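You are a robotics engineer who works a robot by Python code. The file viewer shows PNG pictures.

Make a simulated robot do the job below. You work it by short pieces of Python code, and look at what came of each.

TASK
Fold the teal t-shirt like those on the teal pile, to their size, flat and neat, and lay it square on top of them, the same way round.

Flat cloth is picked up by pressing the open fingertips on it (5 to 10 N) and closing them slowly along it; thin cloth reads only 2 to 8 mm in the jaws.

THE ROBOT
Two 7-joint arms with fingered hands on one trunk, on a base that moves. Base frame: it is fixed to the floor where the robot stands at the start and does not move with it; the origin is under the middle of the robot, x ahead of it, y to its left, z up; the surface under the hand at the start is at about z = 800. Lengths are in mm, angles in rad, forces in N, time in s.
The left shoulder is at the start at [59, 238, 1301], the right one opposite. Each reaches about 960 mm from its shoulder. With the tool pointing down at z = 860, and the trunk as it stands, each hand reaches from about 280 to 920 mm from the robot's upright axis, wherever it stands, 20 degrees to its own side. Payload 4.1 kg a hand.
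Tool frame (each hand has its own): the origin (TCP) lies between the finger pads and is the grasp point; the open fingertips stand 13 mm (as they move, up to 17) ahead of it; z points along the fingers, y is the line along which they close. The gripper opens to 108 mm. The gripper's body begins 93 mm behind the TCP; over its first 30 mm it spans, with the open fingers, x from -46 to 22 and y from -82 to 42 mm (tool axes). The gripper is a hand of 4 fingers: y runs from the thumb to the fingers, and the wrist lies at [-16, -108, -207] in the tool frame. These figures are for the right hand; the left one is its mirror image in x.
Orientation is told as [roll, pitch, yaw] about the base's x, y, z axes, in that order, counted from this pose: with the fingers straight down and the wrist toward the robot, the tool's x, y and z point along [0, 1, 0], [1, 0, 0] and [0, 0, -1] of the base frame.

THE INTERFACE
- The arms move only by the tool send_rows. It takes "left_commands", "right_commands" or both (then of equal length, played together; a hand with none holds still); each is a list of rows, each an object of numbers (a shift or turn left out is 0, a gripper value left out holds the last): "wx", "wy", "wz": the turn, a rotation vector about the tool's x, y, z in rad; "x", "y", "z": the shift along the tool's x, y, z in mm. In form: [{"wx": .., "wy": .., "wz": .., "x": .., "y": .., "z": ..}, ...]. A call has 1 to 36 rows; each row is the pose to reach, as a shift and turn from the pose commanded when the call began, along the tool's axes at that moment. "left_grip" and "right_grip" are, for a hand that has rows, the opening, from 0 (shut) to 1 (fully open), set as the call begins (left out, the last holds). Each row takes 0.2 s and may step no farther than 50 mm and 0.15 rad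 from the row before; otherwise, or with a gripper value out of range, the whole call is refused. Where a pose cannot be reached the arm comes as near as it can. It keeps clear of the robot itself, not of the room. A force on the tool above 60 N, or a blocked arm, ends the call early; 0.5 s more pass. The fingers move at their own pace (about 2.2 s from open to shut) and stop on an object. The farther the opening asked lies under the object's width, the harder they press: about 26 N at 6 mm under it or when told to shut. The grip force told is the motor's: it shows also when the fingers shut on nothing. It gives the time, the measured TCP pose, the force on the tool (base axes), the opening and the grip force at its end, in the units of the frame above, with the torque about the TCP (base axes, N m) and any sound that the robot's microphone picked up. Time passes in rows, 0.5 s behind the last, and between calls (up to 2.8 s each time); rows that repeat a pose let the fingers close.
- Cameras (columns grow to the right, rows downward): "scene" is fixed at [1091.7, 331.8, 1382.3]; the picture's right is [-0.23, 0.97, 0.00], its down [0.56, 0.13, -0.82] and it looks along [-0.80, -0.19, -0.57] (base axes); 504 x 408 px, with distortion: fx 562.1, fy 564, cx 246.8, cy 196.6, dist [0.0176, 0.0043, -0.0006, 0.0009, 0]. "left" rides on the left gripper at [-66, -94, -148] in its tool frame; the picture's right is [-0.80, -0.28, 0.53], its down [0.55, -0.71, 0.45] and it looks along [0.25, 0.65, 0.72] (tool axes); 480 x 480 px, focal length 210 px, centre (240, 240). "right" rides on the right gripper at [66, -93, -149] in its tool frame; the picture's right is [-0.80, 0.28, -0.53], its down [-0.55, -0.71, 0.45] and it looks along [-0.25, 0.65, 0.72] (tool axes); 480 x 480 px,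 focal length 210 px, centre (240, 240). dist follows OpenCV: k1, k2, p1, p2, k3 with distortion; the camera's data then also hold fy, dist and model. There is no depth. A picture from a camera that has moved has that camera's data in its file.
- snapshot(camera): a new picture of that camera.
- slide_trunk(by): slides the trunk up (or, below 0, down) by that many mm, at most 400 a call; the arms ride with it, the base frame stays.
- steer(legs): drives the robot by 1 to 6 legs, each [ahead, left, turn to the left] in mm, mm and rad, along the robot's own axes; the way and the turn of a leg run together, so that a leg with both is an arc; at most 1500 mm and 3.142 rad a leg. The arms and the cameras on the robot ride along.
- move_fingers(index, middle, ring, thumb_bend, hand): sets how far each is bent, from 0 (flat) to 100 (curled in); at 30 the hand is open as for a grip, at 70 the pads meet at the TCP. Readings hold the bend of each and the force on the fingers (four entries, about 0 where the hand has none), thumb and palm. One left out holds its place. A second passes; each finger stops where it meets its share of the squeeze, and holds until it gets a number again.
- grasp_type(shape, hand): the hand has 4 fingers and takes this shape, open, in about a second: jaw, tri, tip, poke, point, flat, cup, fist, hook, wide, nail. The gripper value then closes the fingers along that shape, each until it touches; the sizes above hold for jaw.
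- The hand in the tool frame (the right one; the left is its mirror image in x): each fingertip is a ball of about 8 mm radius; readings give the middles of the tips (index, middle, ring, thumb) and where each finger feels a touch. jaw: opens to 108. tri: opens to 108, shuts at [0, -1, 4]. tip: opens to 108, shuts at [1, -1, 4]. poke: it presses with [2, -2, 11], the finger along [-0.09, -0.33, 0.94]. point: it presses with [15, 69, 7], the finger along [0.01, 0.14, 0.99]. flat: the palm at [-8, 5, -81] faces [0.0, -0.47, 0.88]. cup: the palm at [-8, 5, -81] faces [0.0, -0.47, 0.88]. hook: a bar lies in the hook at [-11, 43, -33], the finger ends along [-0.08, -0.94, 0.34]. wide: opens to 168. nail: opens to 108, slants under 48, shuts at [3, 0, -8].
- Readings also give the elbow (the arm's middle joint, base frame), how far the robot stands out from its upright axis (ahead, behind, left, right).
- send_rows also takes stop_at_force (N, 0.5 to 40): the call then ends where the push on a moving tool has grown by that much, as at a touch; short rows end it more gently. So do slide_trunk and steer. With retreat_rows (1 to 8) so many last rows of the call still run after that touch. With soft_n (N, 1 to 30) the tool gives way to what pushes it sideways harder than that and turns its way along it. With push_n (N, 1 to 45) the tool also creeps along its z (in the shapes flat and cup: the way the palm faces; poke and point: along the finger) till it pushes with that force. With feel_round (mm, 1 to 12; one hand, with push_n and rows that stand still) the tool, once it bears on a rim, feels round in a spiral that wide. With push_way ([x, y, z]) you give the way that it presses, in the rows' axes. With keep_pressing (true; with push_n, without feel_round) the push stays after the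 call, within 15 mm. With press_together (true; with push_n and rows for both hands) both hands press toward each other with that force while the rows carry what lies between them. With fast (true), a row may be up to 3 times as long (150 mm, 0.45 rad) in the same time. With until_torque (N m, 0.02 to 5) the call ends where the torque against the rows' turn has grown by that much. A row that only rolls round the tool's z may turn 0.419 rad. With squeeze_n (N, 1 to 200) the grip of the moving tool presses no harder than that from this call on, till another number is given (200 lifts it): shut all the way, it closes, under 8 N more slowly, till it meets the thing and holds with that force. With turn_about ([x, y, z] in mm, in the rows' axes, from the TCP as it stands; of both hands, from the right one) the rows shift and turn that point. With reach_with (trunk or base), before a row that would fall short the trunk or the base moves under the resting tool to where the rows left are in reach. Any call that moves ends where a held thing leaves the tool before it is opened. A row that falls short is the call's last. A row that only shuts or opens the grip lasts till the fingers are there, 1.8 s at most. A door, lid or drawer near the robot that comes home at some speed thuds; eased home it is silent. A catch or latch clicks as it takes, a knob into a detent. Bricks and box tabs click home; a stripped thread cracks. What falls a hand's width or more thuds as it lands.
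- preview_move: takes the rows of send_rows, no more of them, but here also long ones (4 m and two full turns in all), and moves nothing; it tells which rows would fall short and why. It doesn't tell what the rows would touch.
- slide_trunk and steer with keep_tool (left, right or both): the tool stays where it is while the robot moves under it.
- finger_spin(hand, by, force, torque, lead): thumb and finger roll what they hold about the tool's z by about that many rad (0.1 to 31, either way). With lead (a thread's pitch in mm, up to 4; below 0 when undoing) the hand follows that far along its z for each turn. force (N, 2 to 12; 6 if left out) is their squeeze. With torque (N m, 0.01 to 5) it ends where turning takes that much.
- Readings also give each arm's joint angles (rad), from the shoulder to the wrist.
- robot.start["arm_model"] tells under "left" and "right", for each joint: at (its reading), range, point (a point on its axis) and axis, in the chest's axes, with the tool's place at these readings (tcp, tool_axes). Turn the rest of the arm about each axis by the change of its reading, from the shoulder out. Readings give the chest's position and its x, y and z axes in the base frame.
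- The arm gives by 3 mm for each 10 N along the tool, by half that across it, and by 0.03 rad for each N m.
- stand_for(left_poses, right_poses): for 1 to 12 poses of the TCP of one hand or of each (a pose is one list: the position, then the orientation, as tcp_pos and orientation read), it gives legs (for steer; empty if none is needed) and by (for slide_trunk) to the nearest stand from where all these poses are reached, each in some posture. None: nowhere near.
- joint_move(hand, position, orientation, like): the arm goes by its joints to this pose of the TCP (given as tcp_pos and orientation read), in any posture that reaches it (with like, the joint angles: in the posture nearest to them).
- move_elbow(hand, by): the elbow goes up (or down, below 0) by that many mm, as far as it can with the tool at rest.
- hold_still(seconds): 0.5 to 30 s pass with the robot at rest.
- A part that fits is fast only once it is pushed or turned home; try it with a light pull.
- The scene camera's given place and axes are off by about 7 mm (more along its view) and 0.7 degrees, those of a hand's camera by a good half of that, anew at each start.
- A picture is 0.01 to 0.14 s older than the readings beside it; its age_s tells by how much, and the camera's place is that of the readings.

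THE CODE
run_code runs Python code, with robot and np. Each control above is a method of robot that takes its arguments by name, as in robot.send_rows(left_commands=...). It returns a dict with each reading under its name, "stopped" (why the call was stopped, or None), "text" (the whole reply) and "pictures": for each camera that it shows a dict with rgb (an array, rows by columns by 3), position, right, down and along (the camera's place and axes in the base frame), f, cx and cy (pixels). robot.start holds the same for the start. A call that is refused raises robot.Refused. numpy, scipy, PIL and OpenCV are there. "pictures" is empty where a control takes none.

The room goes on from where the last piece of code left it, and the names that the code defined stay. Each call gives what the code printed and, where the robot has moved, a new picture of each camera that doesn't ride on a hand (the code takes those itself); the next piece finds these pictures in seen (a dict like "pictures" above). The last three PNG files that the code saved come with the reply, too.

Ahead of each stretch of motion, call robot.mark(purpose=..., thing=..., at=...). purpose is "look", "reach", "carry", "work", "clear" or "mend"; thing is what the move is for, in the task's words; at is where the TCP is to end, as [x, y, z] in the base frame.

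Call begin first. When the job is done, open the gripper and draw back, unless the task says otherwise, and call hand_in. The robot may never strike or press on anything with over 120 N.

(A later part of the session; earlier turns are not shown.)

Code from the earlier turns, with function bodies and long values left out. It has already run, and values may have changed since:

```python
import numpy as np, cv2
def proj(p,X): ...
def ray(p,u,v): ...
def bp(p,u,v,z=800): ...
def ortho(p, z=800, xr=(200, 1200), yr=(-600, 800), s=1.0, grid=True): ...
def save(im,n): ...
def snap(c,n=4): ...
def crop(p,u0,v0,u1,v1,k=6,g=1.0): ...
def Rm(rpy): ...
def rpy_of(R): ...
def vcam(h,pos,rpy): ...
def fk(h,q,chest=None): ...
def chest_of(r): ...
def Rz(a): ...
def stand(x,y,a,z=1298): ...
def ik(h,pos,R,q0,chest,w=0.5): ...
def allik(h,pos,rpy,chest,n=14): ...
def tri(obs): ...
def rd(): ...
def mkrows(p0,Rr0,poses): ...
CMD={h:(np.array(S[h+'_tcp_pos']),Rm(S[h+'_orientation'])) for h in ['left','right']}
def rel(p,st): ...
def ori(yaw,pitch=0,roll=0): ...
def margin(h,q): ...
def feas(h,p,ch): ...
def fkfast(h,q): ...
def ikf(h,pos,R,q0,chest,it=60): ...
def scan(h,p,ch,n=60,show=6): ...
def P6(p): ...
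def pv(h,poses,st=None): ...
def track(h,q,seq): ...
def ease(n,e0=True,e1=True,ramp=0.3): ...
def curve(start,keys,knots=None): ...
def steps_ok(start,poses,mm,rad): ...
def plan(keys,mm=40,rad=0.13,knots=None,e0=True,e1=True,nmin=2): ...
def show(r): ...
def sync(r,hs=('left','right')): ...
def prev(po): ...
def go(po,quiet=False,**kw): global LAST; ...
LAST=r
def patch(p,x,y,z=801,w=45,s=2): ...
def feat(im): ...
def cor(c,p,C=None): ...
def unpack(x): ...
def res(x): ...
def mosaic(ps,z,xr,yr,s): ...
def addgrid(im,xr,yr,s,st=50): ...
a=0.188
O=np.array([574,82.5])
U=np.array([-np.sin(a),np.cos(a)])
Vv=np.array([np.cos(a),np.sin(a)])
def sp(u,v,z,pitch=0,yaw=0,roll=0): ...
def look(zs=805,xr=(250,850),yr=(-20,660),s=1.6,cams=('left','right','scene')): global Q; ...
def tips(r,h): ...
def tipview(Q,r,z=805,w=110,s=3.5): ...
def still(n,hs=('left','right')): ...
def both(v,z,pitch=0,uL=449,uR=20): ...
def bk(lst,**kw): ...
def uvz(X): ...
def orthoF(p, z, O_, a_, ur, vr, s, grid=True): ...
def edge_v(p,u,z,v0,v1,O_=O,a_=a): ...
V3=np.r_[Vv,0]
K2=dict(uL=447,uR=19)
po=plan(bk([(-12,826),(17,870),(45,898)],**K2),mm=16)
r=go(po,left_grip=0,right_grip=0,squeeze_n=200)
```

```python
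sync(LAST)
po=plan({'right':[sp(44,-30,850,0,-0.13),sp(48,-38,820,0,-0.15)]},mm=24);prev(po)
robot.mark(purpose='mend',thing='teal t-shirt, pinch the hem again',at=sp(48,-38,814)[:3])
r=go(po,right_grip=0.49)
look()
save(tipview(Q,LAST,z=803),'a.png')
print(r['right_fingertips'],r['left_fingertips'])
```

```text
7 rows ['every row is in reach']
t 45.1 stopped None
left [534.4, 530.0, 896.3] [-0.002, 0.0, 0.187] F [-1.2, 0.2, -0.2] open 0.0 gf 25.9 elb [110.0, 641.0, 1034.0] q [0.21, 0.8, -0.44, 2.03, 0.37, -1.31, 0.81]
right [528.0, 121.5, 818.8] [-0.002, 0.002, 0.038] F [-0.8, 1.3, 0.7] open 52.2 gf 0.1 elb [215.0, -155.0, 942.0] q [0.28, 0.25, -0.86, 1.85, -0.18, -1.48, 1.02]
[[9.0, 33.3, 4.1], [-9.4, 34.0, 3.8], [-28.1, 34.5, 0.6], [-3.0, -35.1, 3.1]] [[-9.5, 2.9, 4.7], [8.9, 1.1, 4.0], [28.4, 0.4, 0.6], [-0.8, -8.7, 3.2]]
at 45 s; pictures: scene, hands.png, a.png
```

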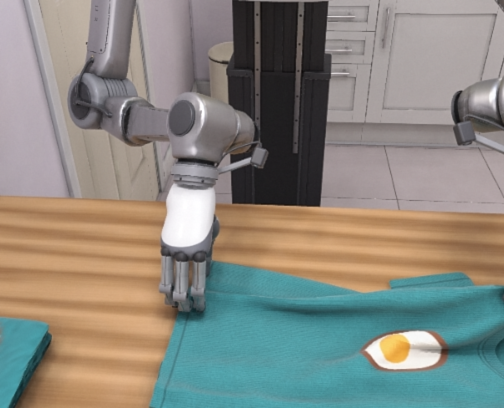

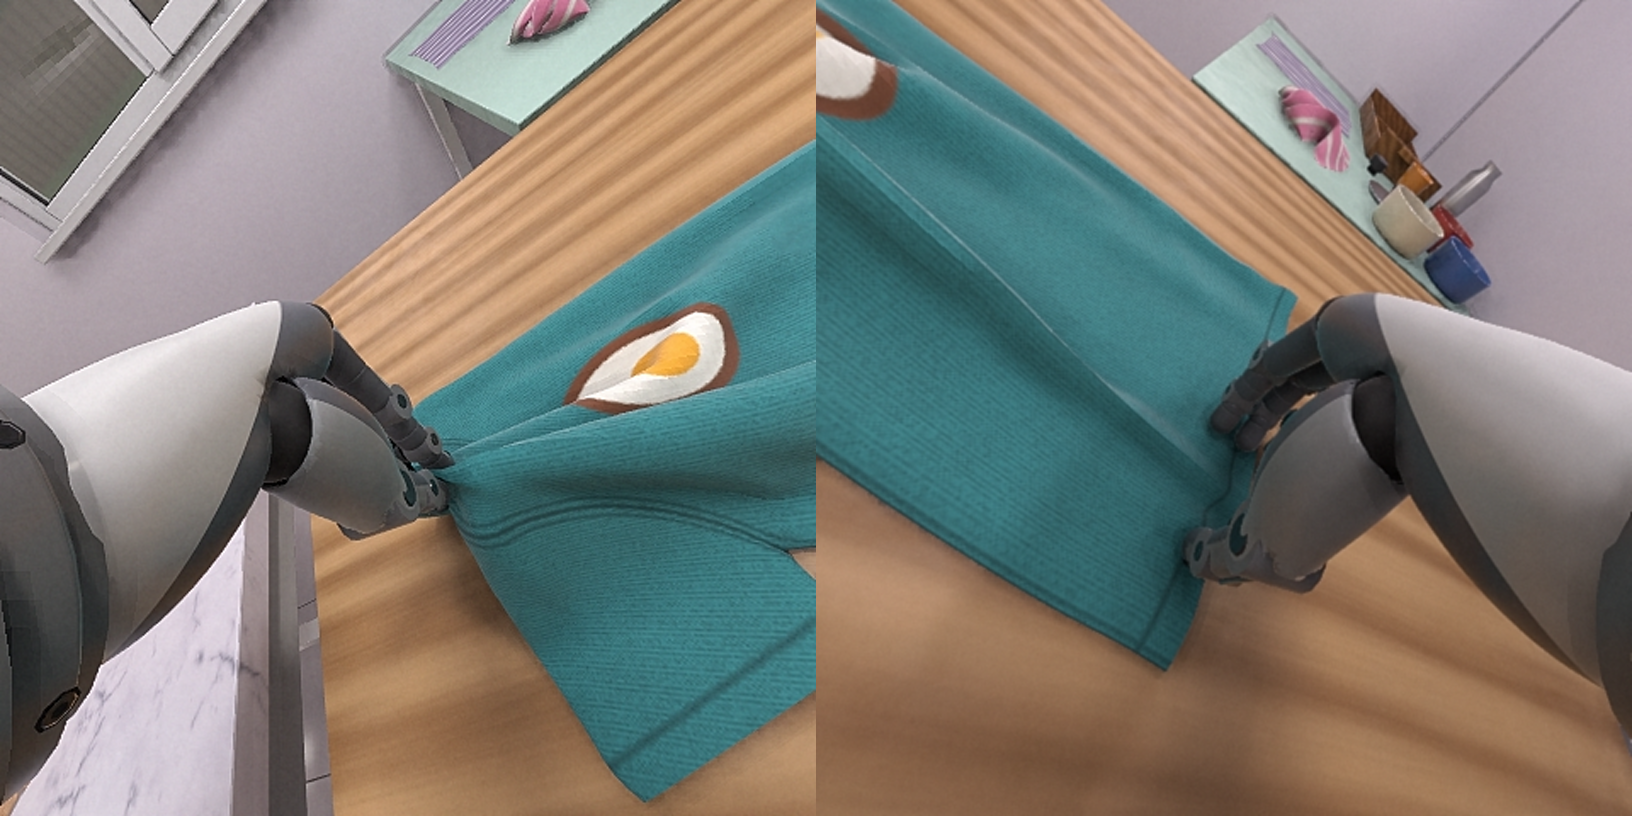

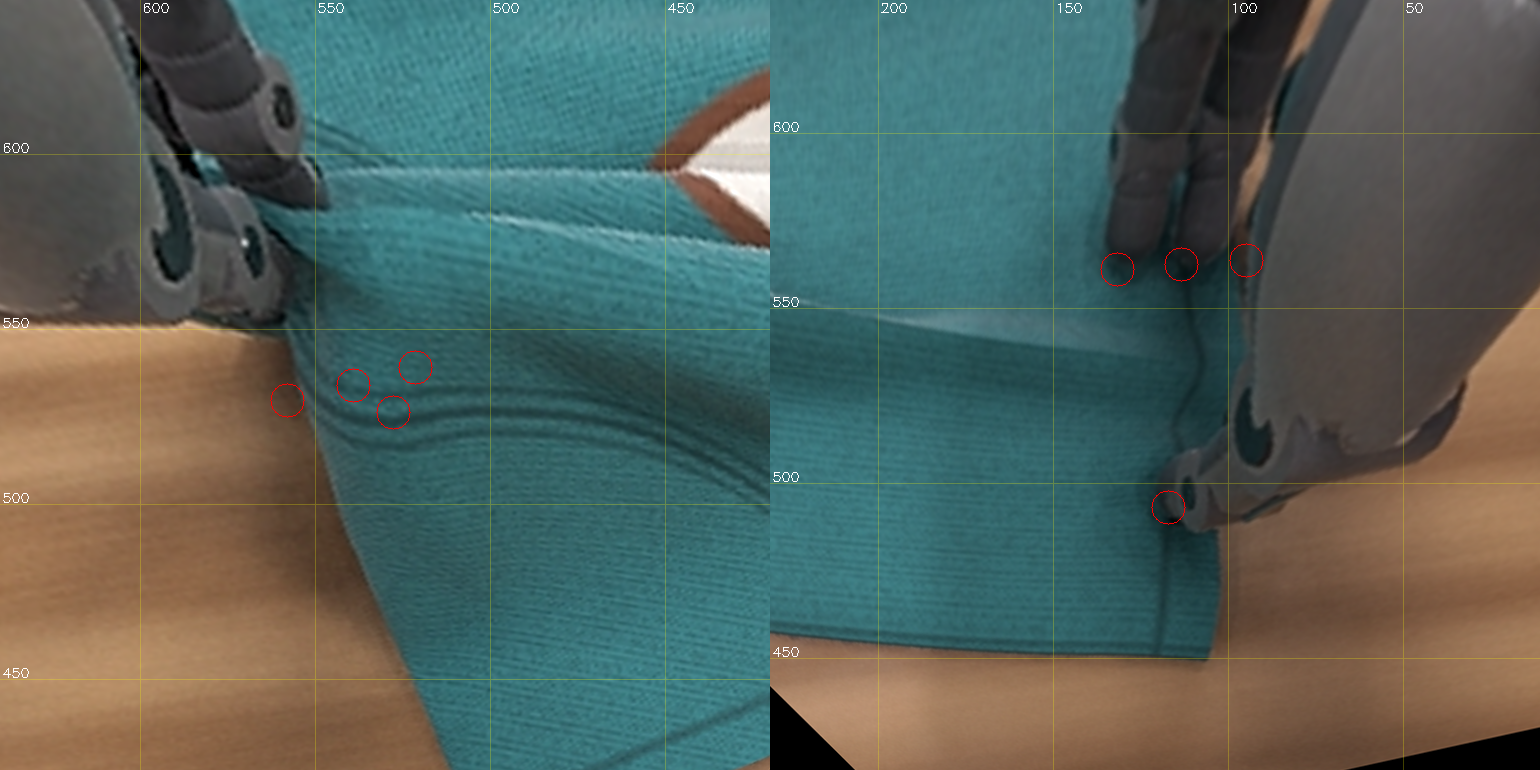

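```python
p,R=CMD['right']
po={'right':[(p+[-1,3,-2],R)]+[(p+[-2,5,-4.5],R)]*6}
r=go(po,push_n=8.5)
p,R=CMD['right']
po={'right':[(p+d*R[:,1]*[1,1,0],R) for d in (5,10,15,20,24,27,28,28,28,28)]}
r=go(po,push_n=8.5,right_grip=0,squeeze_n=7.5)
print(r['right_fingertips'],uvz(r['right_tcp_pos']),uvz(r['left_tcp_pos']))
look()
save(crop(Q['right'],170,230,270,340,8,0.7),'a.png')
```

```text
t 47.0 stopped None
left [533.9, 530.1, 896.5] [-0.002, 0.0, 0.187] F [-1.8, 0.0, 0.1] open 0.0 gf 26.4 elb [111.0, 641.0, 1034.0] q [0.21, 0.79, -0.44, 2.03, 0.37, -1.31, 0.81]
right [526.5, 126.6, 814.5] [-0.002, -0.005, 0.038] F [-0.8, -0.2, 8.9] open 51.1 gf 0.2 elb [214.0, -152.0, 941.0] q [0.28, 0.24, -0.87, 1.83, -0.19, -1.47, 1.03]
t 49.6 stopped None
left [533.9, 530.2, 896.4] [-0.002, 0.0, 0.187] F [-1.1, -0.1, -0.2] open 0.0 gf 25.9 elb [111.0, 641.0, 1034.0] q [0.21, 0.79, -0.44, 2.03, 0.37, -1.31, 0.81]
right [553.8, 128.4, 814.9] [0.0, 0.002, 0.038] F [-4.2, 0.2, 10.0] open 0.0 gf 7.5 elb [233.0, -144.0, 947.0] q [0.33, 0.23, -0.84, 1.76, -0.15, -1.44, 1.02]
[[9.0, 1.3, 4.0], [-10.0, 3.2, 3.9], [-27.7, 1.3, 0.8], [0.5, -14.7, 4.0]] [ 48.9 -11.3 814.9] [447.3  44.3 896.4]
at 50 s; pictures: scene, hands.png, a.png
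```

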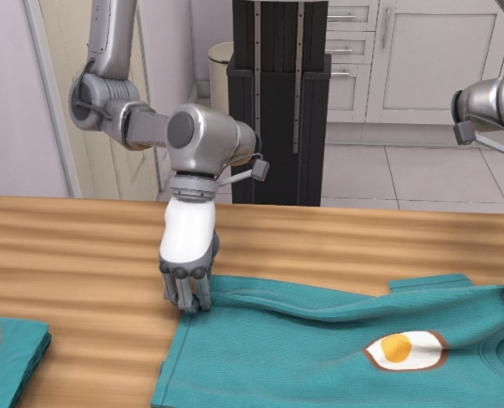

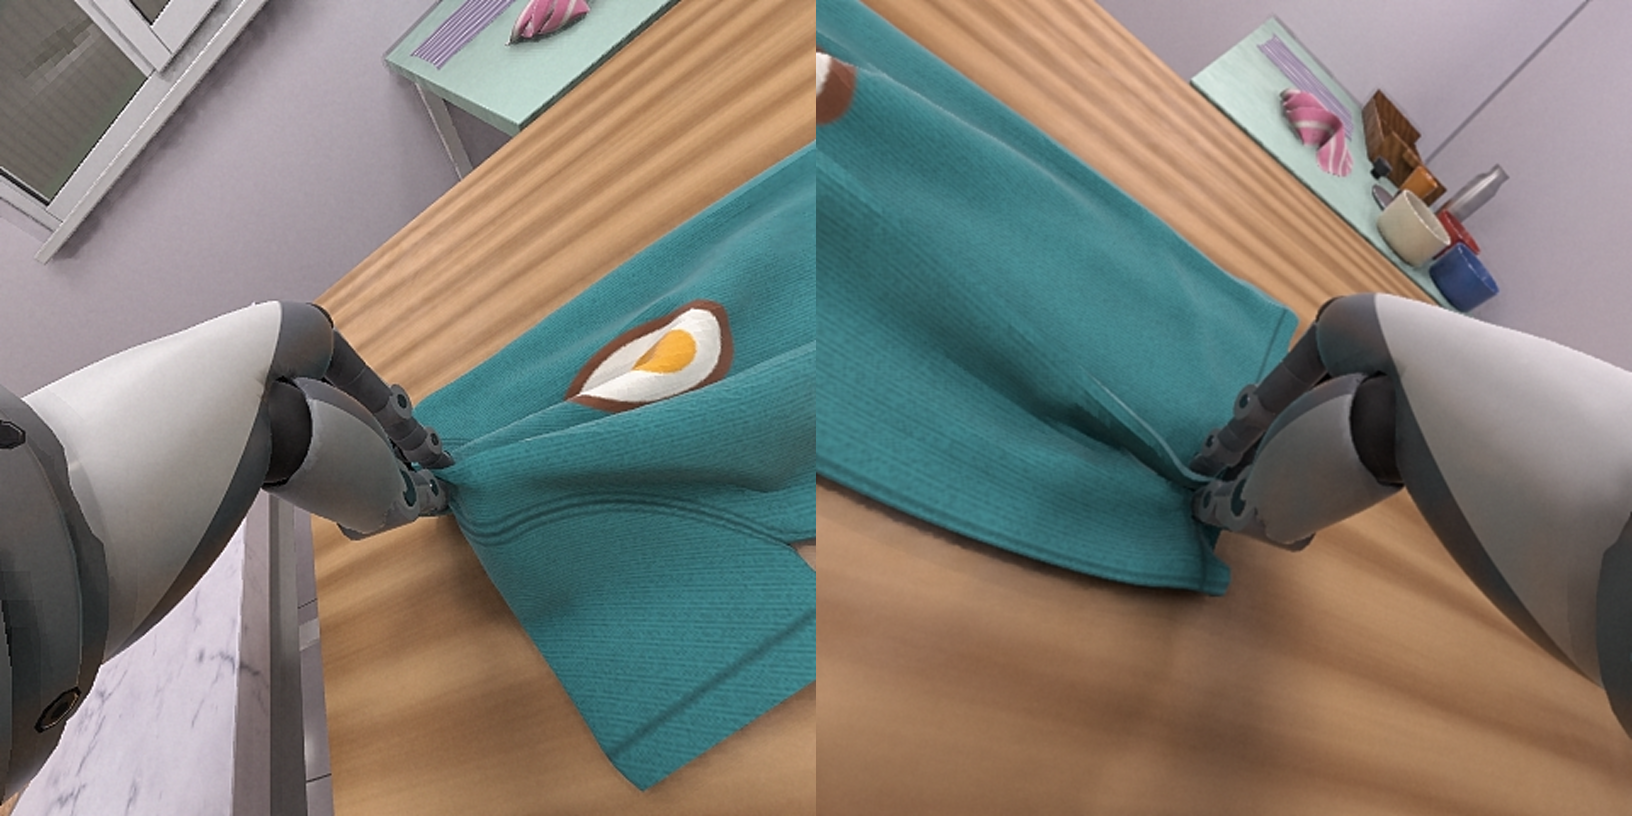

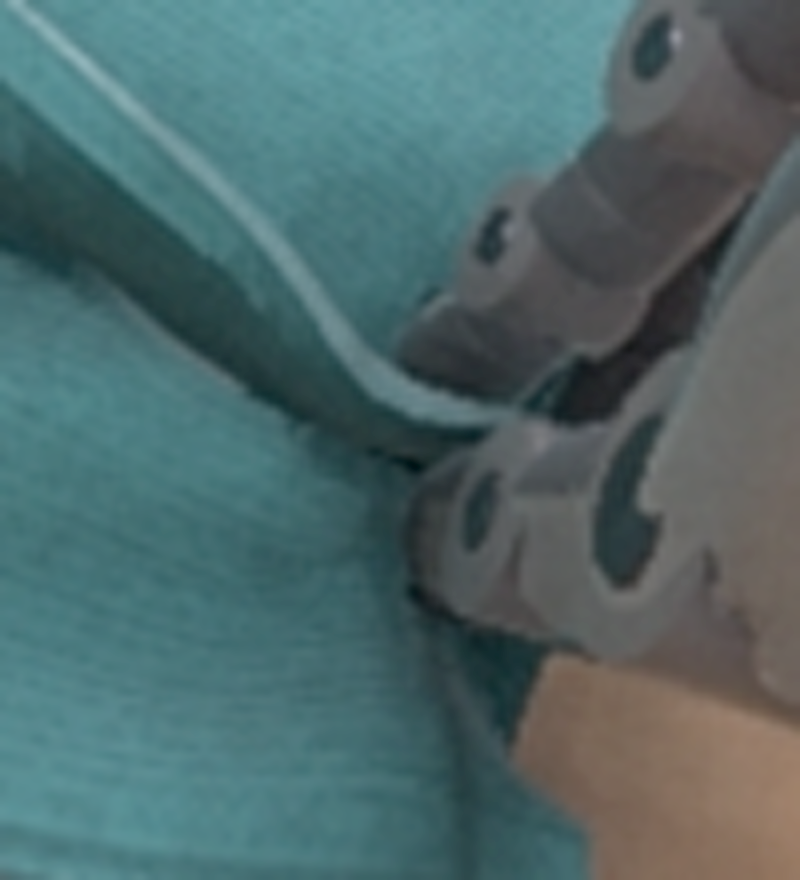

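```python
CMD['right']=(CMD['right'][0]-[0,0,3],CMD['right'][1])
po=plan({'right':[sp(45,-7,827,0,-0.13),sp(33,17,868,0,-0.05),sp(27,45,897)]},mm=16);prev(po)
r=go(po,squeeze_n=14)
print(r['right_fingertips'],r['left_fingertips'],uvz(r['right_tcp_pos']),uvz(r['left_tcp_pos']))
look()
```

```text
8 rows ['every row is in reach']
t 52.1 stopped None
left [534.2, 530.2, 896.3] [-0.002, 0.0, 0.187] F [-0.7, 0.6, 0.5] open 0.0 gf 26.1 elb [110.0, 641.0, 1034.0] q [0.21, 0.8, -0.44, 2.03, 0.36, -1.31, 0.81]
right [613.5, 117.4, 897.7] [-0.005, -0.005, 0.189] F [-0.9, 2.3, -1.1] open 0.0 gf 13.8 elb [298.0, -158.0, 985.0] q [0.5, 0.3, -0.73, 1.83, 0.09, -1.5, 0.83]
[[9.8, 1.3, 4.0], [-10.3, 3.8, 4.7], [-27.1, 0.2, -0.1], [0.6, -11.3, 4.1]] [[-9.5, 2.9, 4.7], [8.9, 1.1, 4.0], [28.4, 0.4, 0.6], [-0.8, -8.7, 3.2]] [ 26.9  45.3 897.7] [447.2  44.6 896.3]
at 52 s; pictures: scene, hands.png
```

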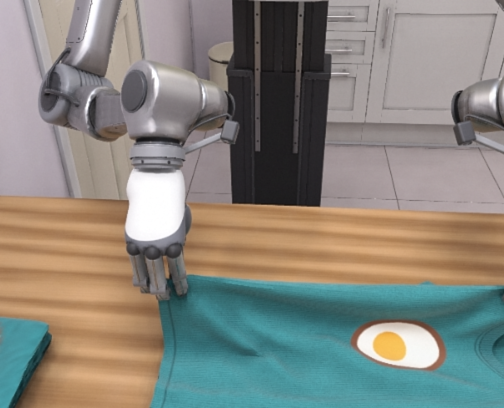

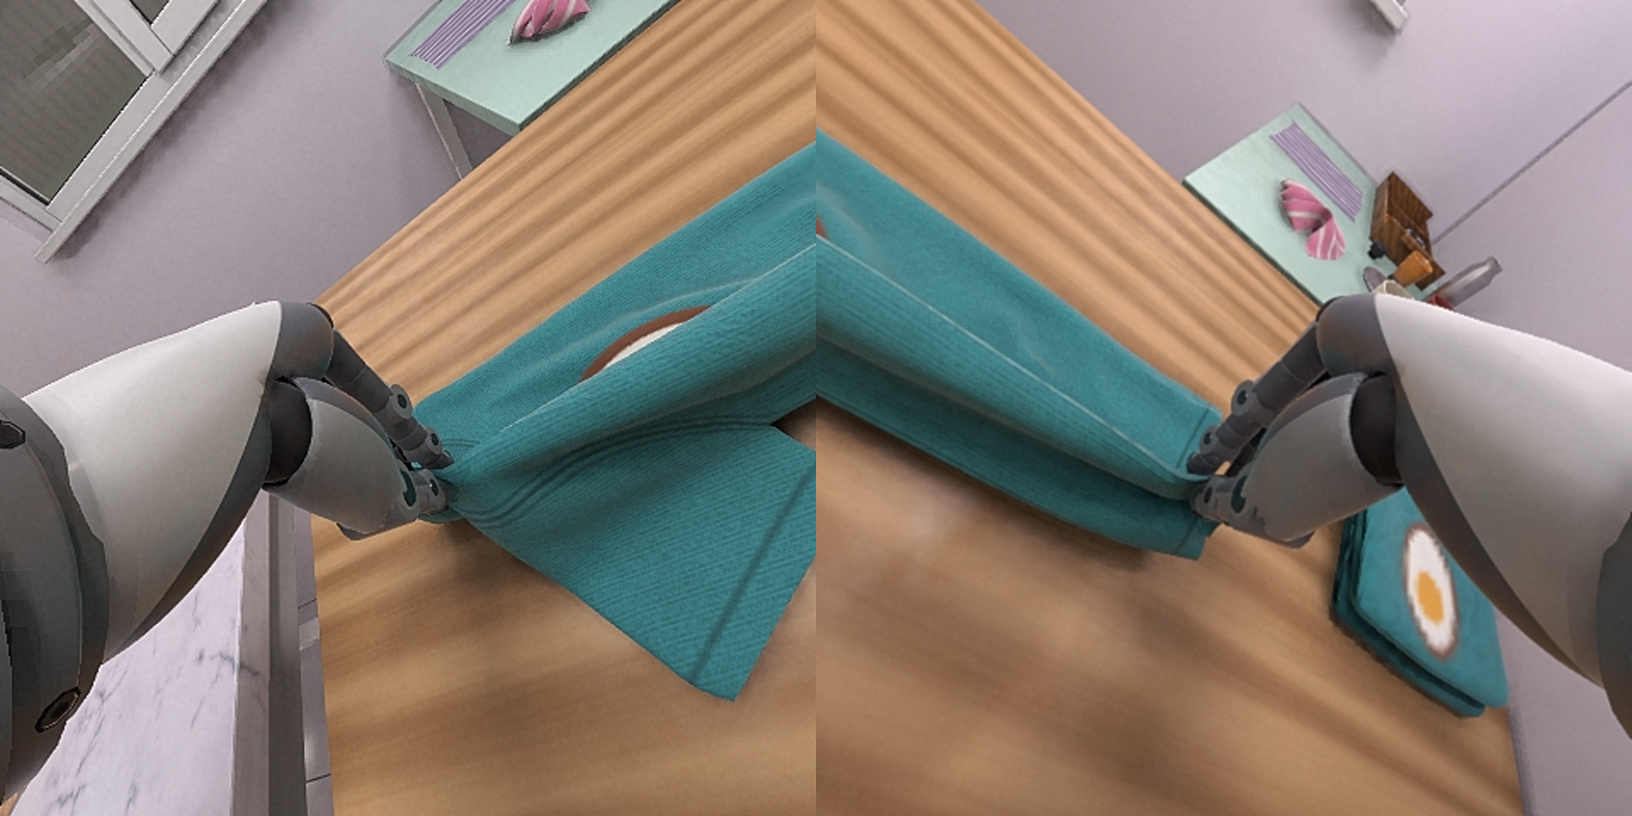

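```python
sync(LAST)
K2=dict(uL=447.5,uR=25)
po=plan(bk([(80,934),(130,976),(172,986)],**K2),mm=18);prev(po)
robot.mark(purpose='work',thing='teal t-shirt, fold the near side under',at=sp(25,-22,826)[:3])
r=go(po)
print(r['right_fingertips'],r['left_fingertips'])
look()
save(cv2.resize(Q['scene']['rgb'],None,fx=2.4,fy=2.4,interpolation=cv2.INTER_CUBIC),'s.png')
```

```text
12 rows ['every row is in reach']
t 55.2 stopped None
left [659.7, 554.7, 985.6] [-0.002, 0.002, 0.187] F [-2.0, -1.3, -1.8] open 0.0 gf 26.1 elb [232.0, 631.0, 1089.0] q [0.58, 0.78, -0.43, 1.74, 0.56, -1.37, 0.69]
right [738.7, 139.3, 985.4] [0.002, 0.0, 0.188] F [-1.4, 1.2, -1.2] open 0.0 gf 13.7 elb [394.0, -107.0, 1067.0] q [0.83, 0.25, -0.61, 1.49, 0.29, -1.48, 0.72]
[[9.8, 1.3, 4.0], [-10.3, 3.8, 4.7], [-27.1, 0.2, -0.1], [0.6, -11.3, 4.1]] [[-9.5, 2.9, 4.7], [8.9, 1.1, 4.0], [28.4, 0.4, 0.6], [-0.8, -8.7, 3.2]]
at 57 s; pictures: scene, hands.png, s.png
```

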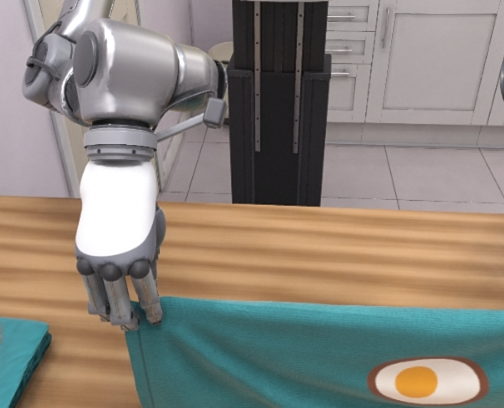

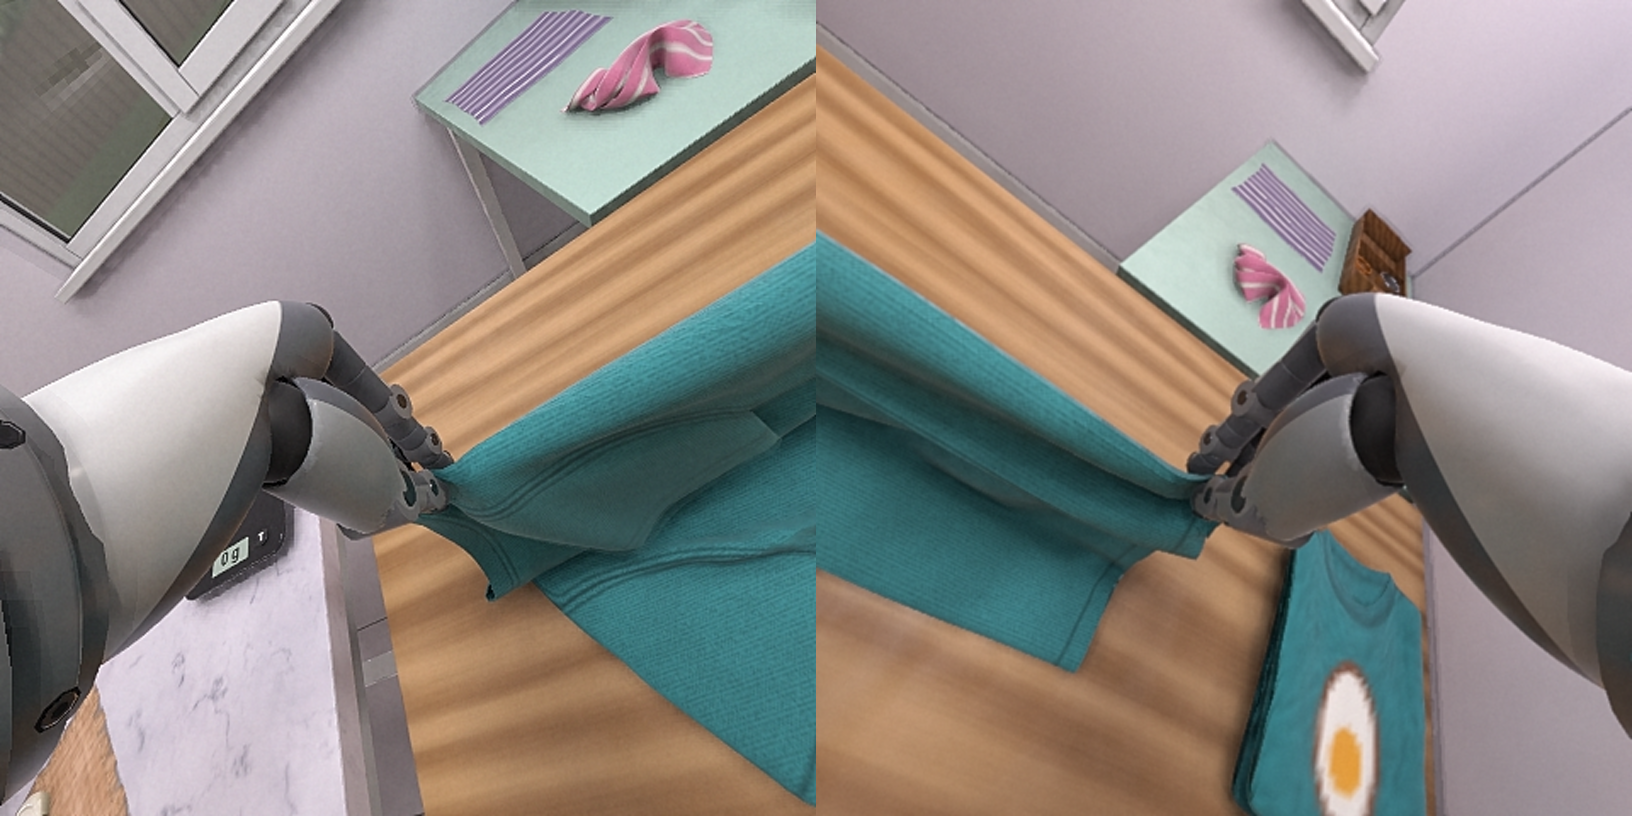

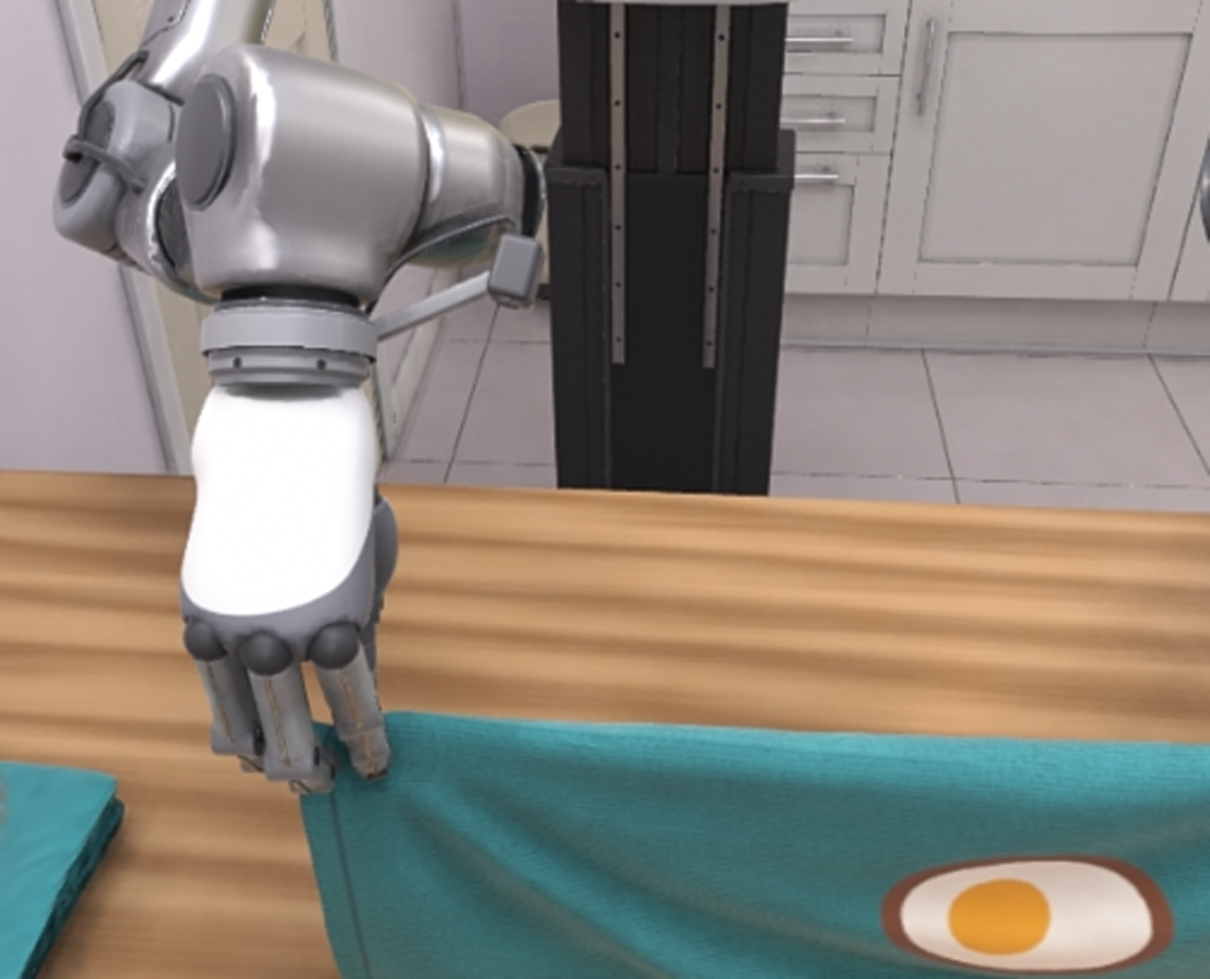

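```python
for nm,(u_,v_) in {'tip':(637/1.7,549/1.7),'inner':(781/1.7,440/1.7)}.items():
    print(nm,[uvz(bp(Q['left'],u_,v_,z)).tolist() for z in ([810,820,830,840,850] if nm=='tip' else [850,870,890])])
print('first flap hem corner',uvz(bp(Q['right'],(1075-816)/1.7,673/1.7,803)))
save(np.hstack([orthoF(Q['left'],804,O,a,(240,540),(-50,300),2.6),orthoF(Q['right'],804,O,a,(-40,240),(-50,300),2.6)]),'a.png')
```

```text
tip [[376.6, 131.9, 810.0], [376.9, 130.4, 820.0], [377.3, 128.8, 830.0], [377.7, 127.3, 840.0], [378.0, 125.8, 850.0]]
inner [[272.6, 144.9, 850.0], [280.8, 140.5, 870.0], [288.9, 136.1, 890.0]]
first flap hem corner [  2.7  82.6 803. ]
at 57 s; pictures: a.png
```

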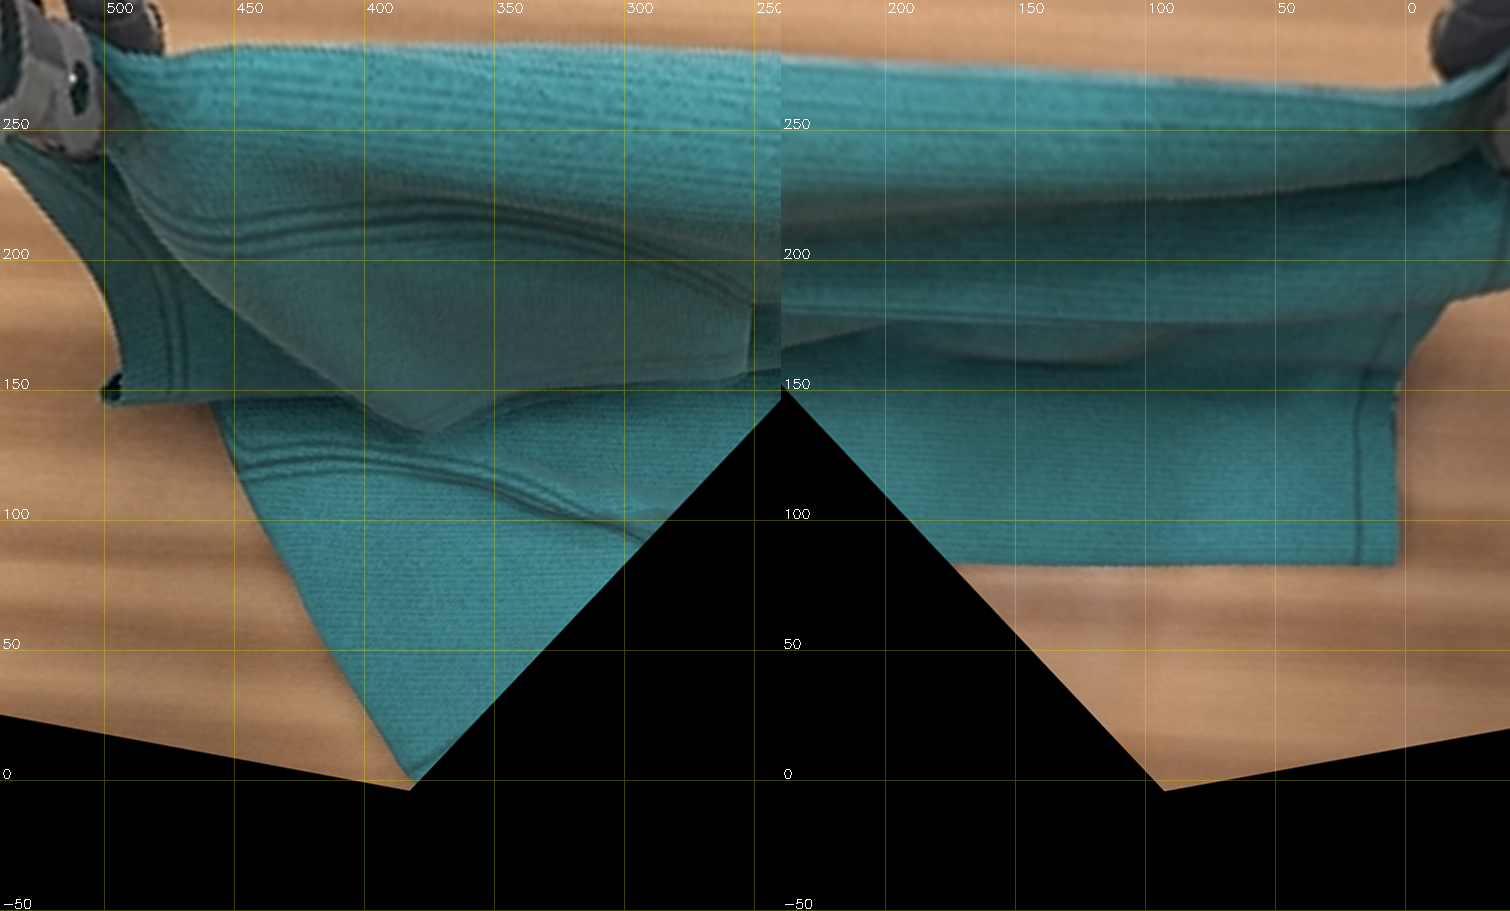

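```python
po=plan(bk([(176,976),(138,963,-0.04),(90,946,-0.12)],**K2),mm=14);prev(po)
r=go(po)
look()
save(crop(Q['left'],230,230,480,480,4,0.7),'a.png')
```

```text
11 rows ['every row is in reach']
t 59.5 stopped None
left [579.1, 539.1, 945.4] [0.0, -0.113, 0.189] F [-0.7, -0.2, 0.0] open 0.0 gf 25.3 elb [138.0, 643.0, 1045.0] q [0.29, 0.8, -0.41, 2.01, 0.34, -1.28, 0.8]
right [657.9, 123.3, 945.0] [0.002, -0.112, 0.187] F [-1.2, 0.7, 0.2] open 0.0 gf 14.0 elb [324.0, -150.0, 1002.0] q [0.58, 0.3, -0.69, 1.8, 0.08, -1.46, 0.81]
at 60 s; pictures: scene, hands.png, a.png
```

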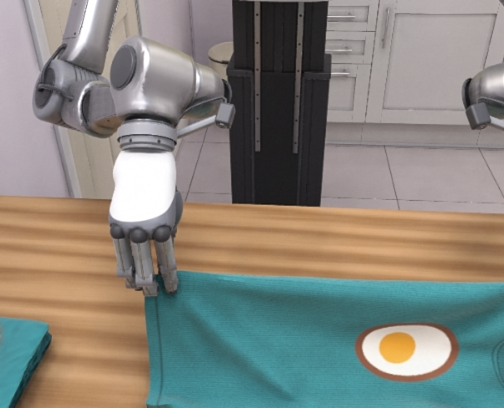

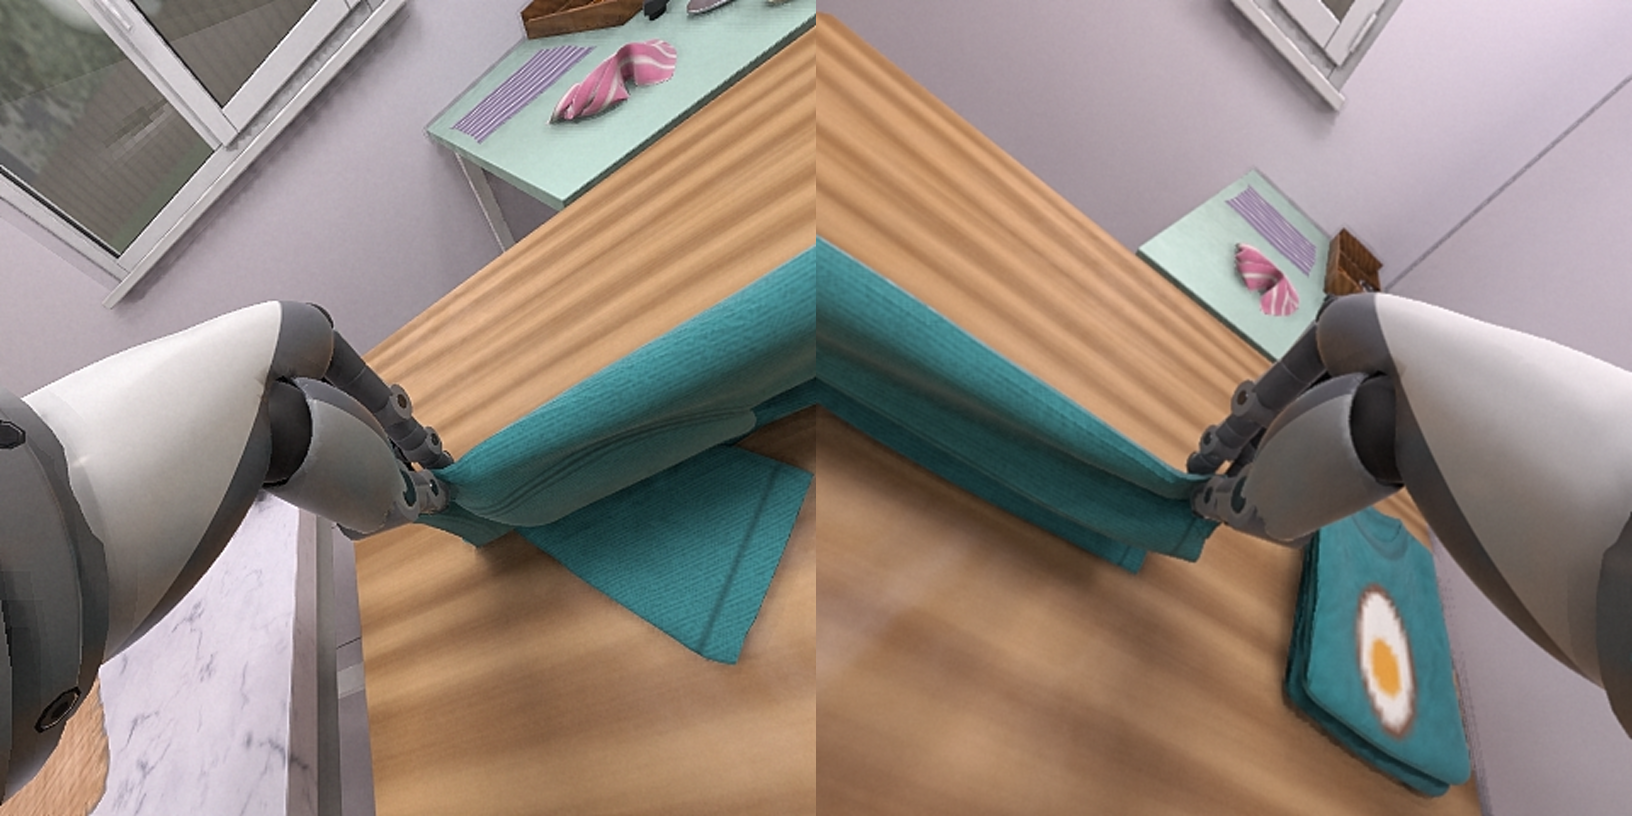

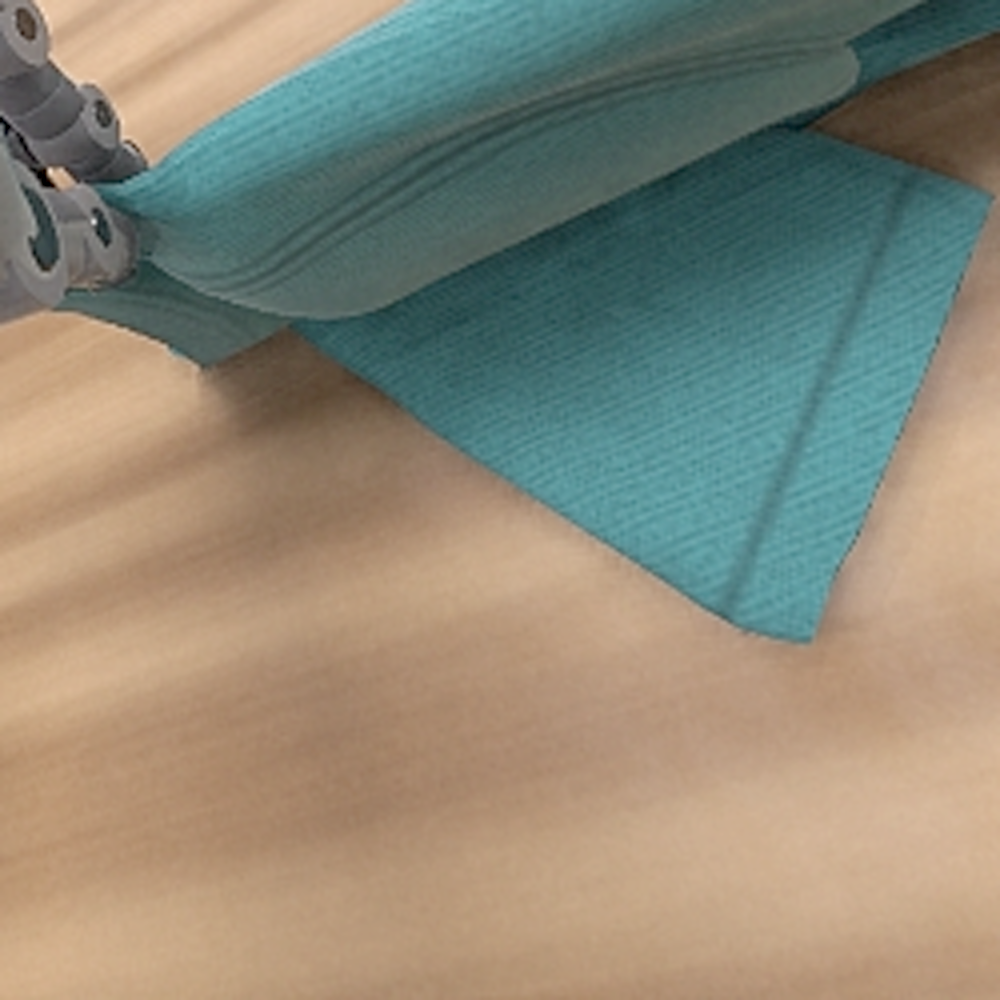

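```python
po=plan(bk([(70,910,-0.2),(48,882,-0.28),(20,862,-0.35),(0,843,-0.42),(-17,829,-0.47)],**K2),mm=14);prev(po)
r=go(po)
look()
save(np.hstack([orthoF(Q['left'],808,O,a,(240,540),(-100,220),2.6),orthoF(Q['right'],808,O,a,(-40,240),(-100,220),2.6)]),'a.png')
save(orthoF(Q['scene'],812,O,a,(-40,540),(-100,200),2.6),'b.png')
```

```text
15 rows ['every row is in reach']
t 63.9 stopped None
left [473.1, 518.7, 828.9] [0.003, -0.461, 0.185] F [-1.2, -1.3, 0.4] open 0.0 gf 25.1 elb [-50.0, 543.0, 964.0] q [-0.24, 0.52, -0.35, 1.94, -0.41, -0.63, 0.93]
right [551.9, 103.1, 828.8] [0.003, -0.466, 0.183] F [-0.5, 0.4, -0.7] open 0.0 gf 13.8 elb [148.0, -199.0, 932.0] q [0.1, 0.33, -0.85, 1.8, -0.66, -0.92, 1.14]
at 64 s; pictures: scene, hands.png, a.png, b.png
```

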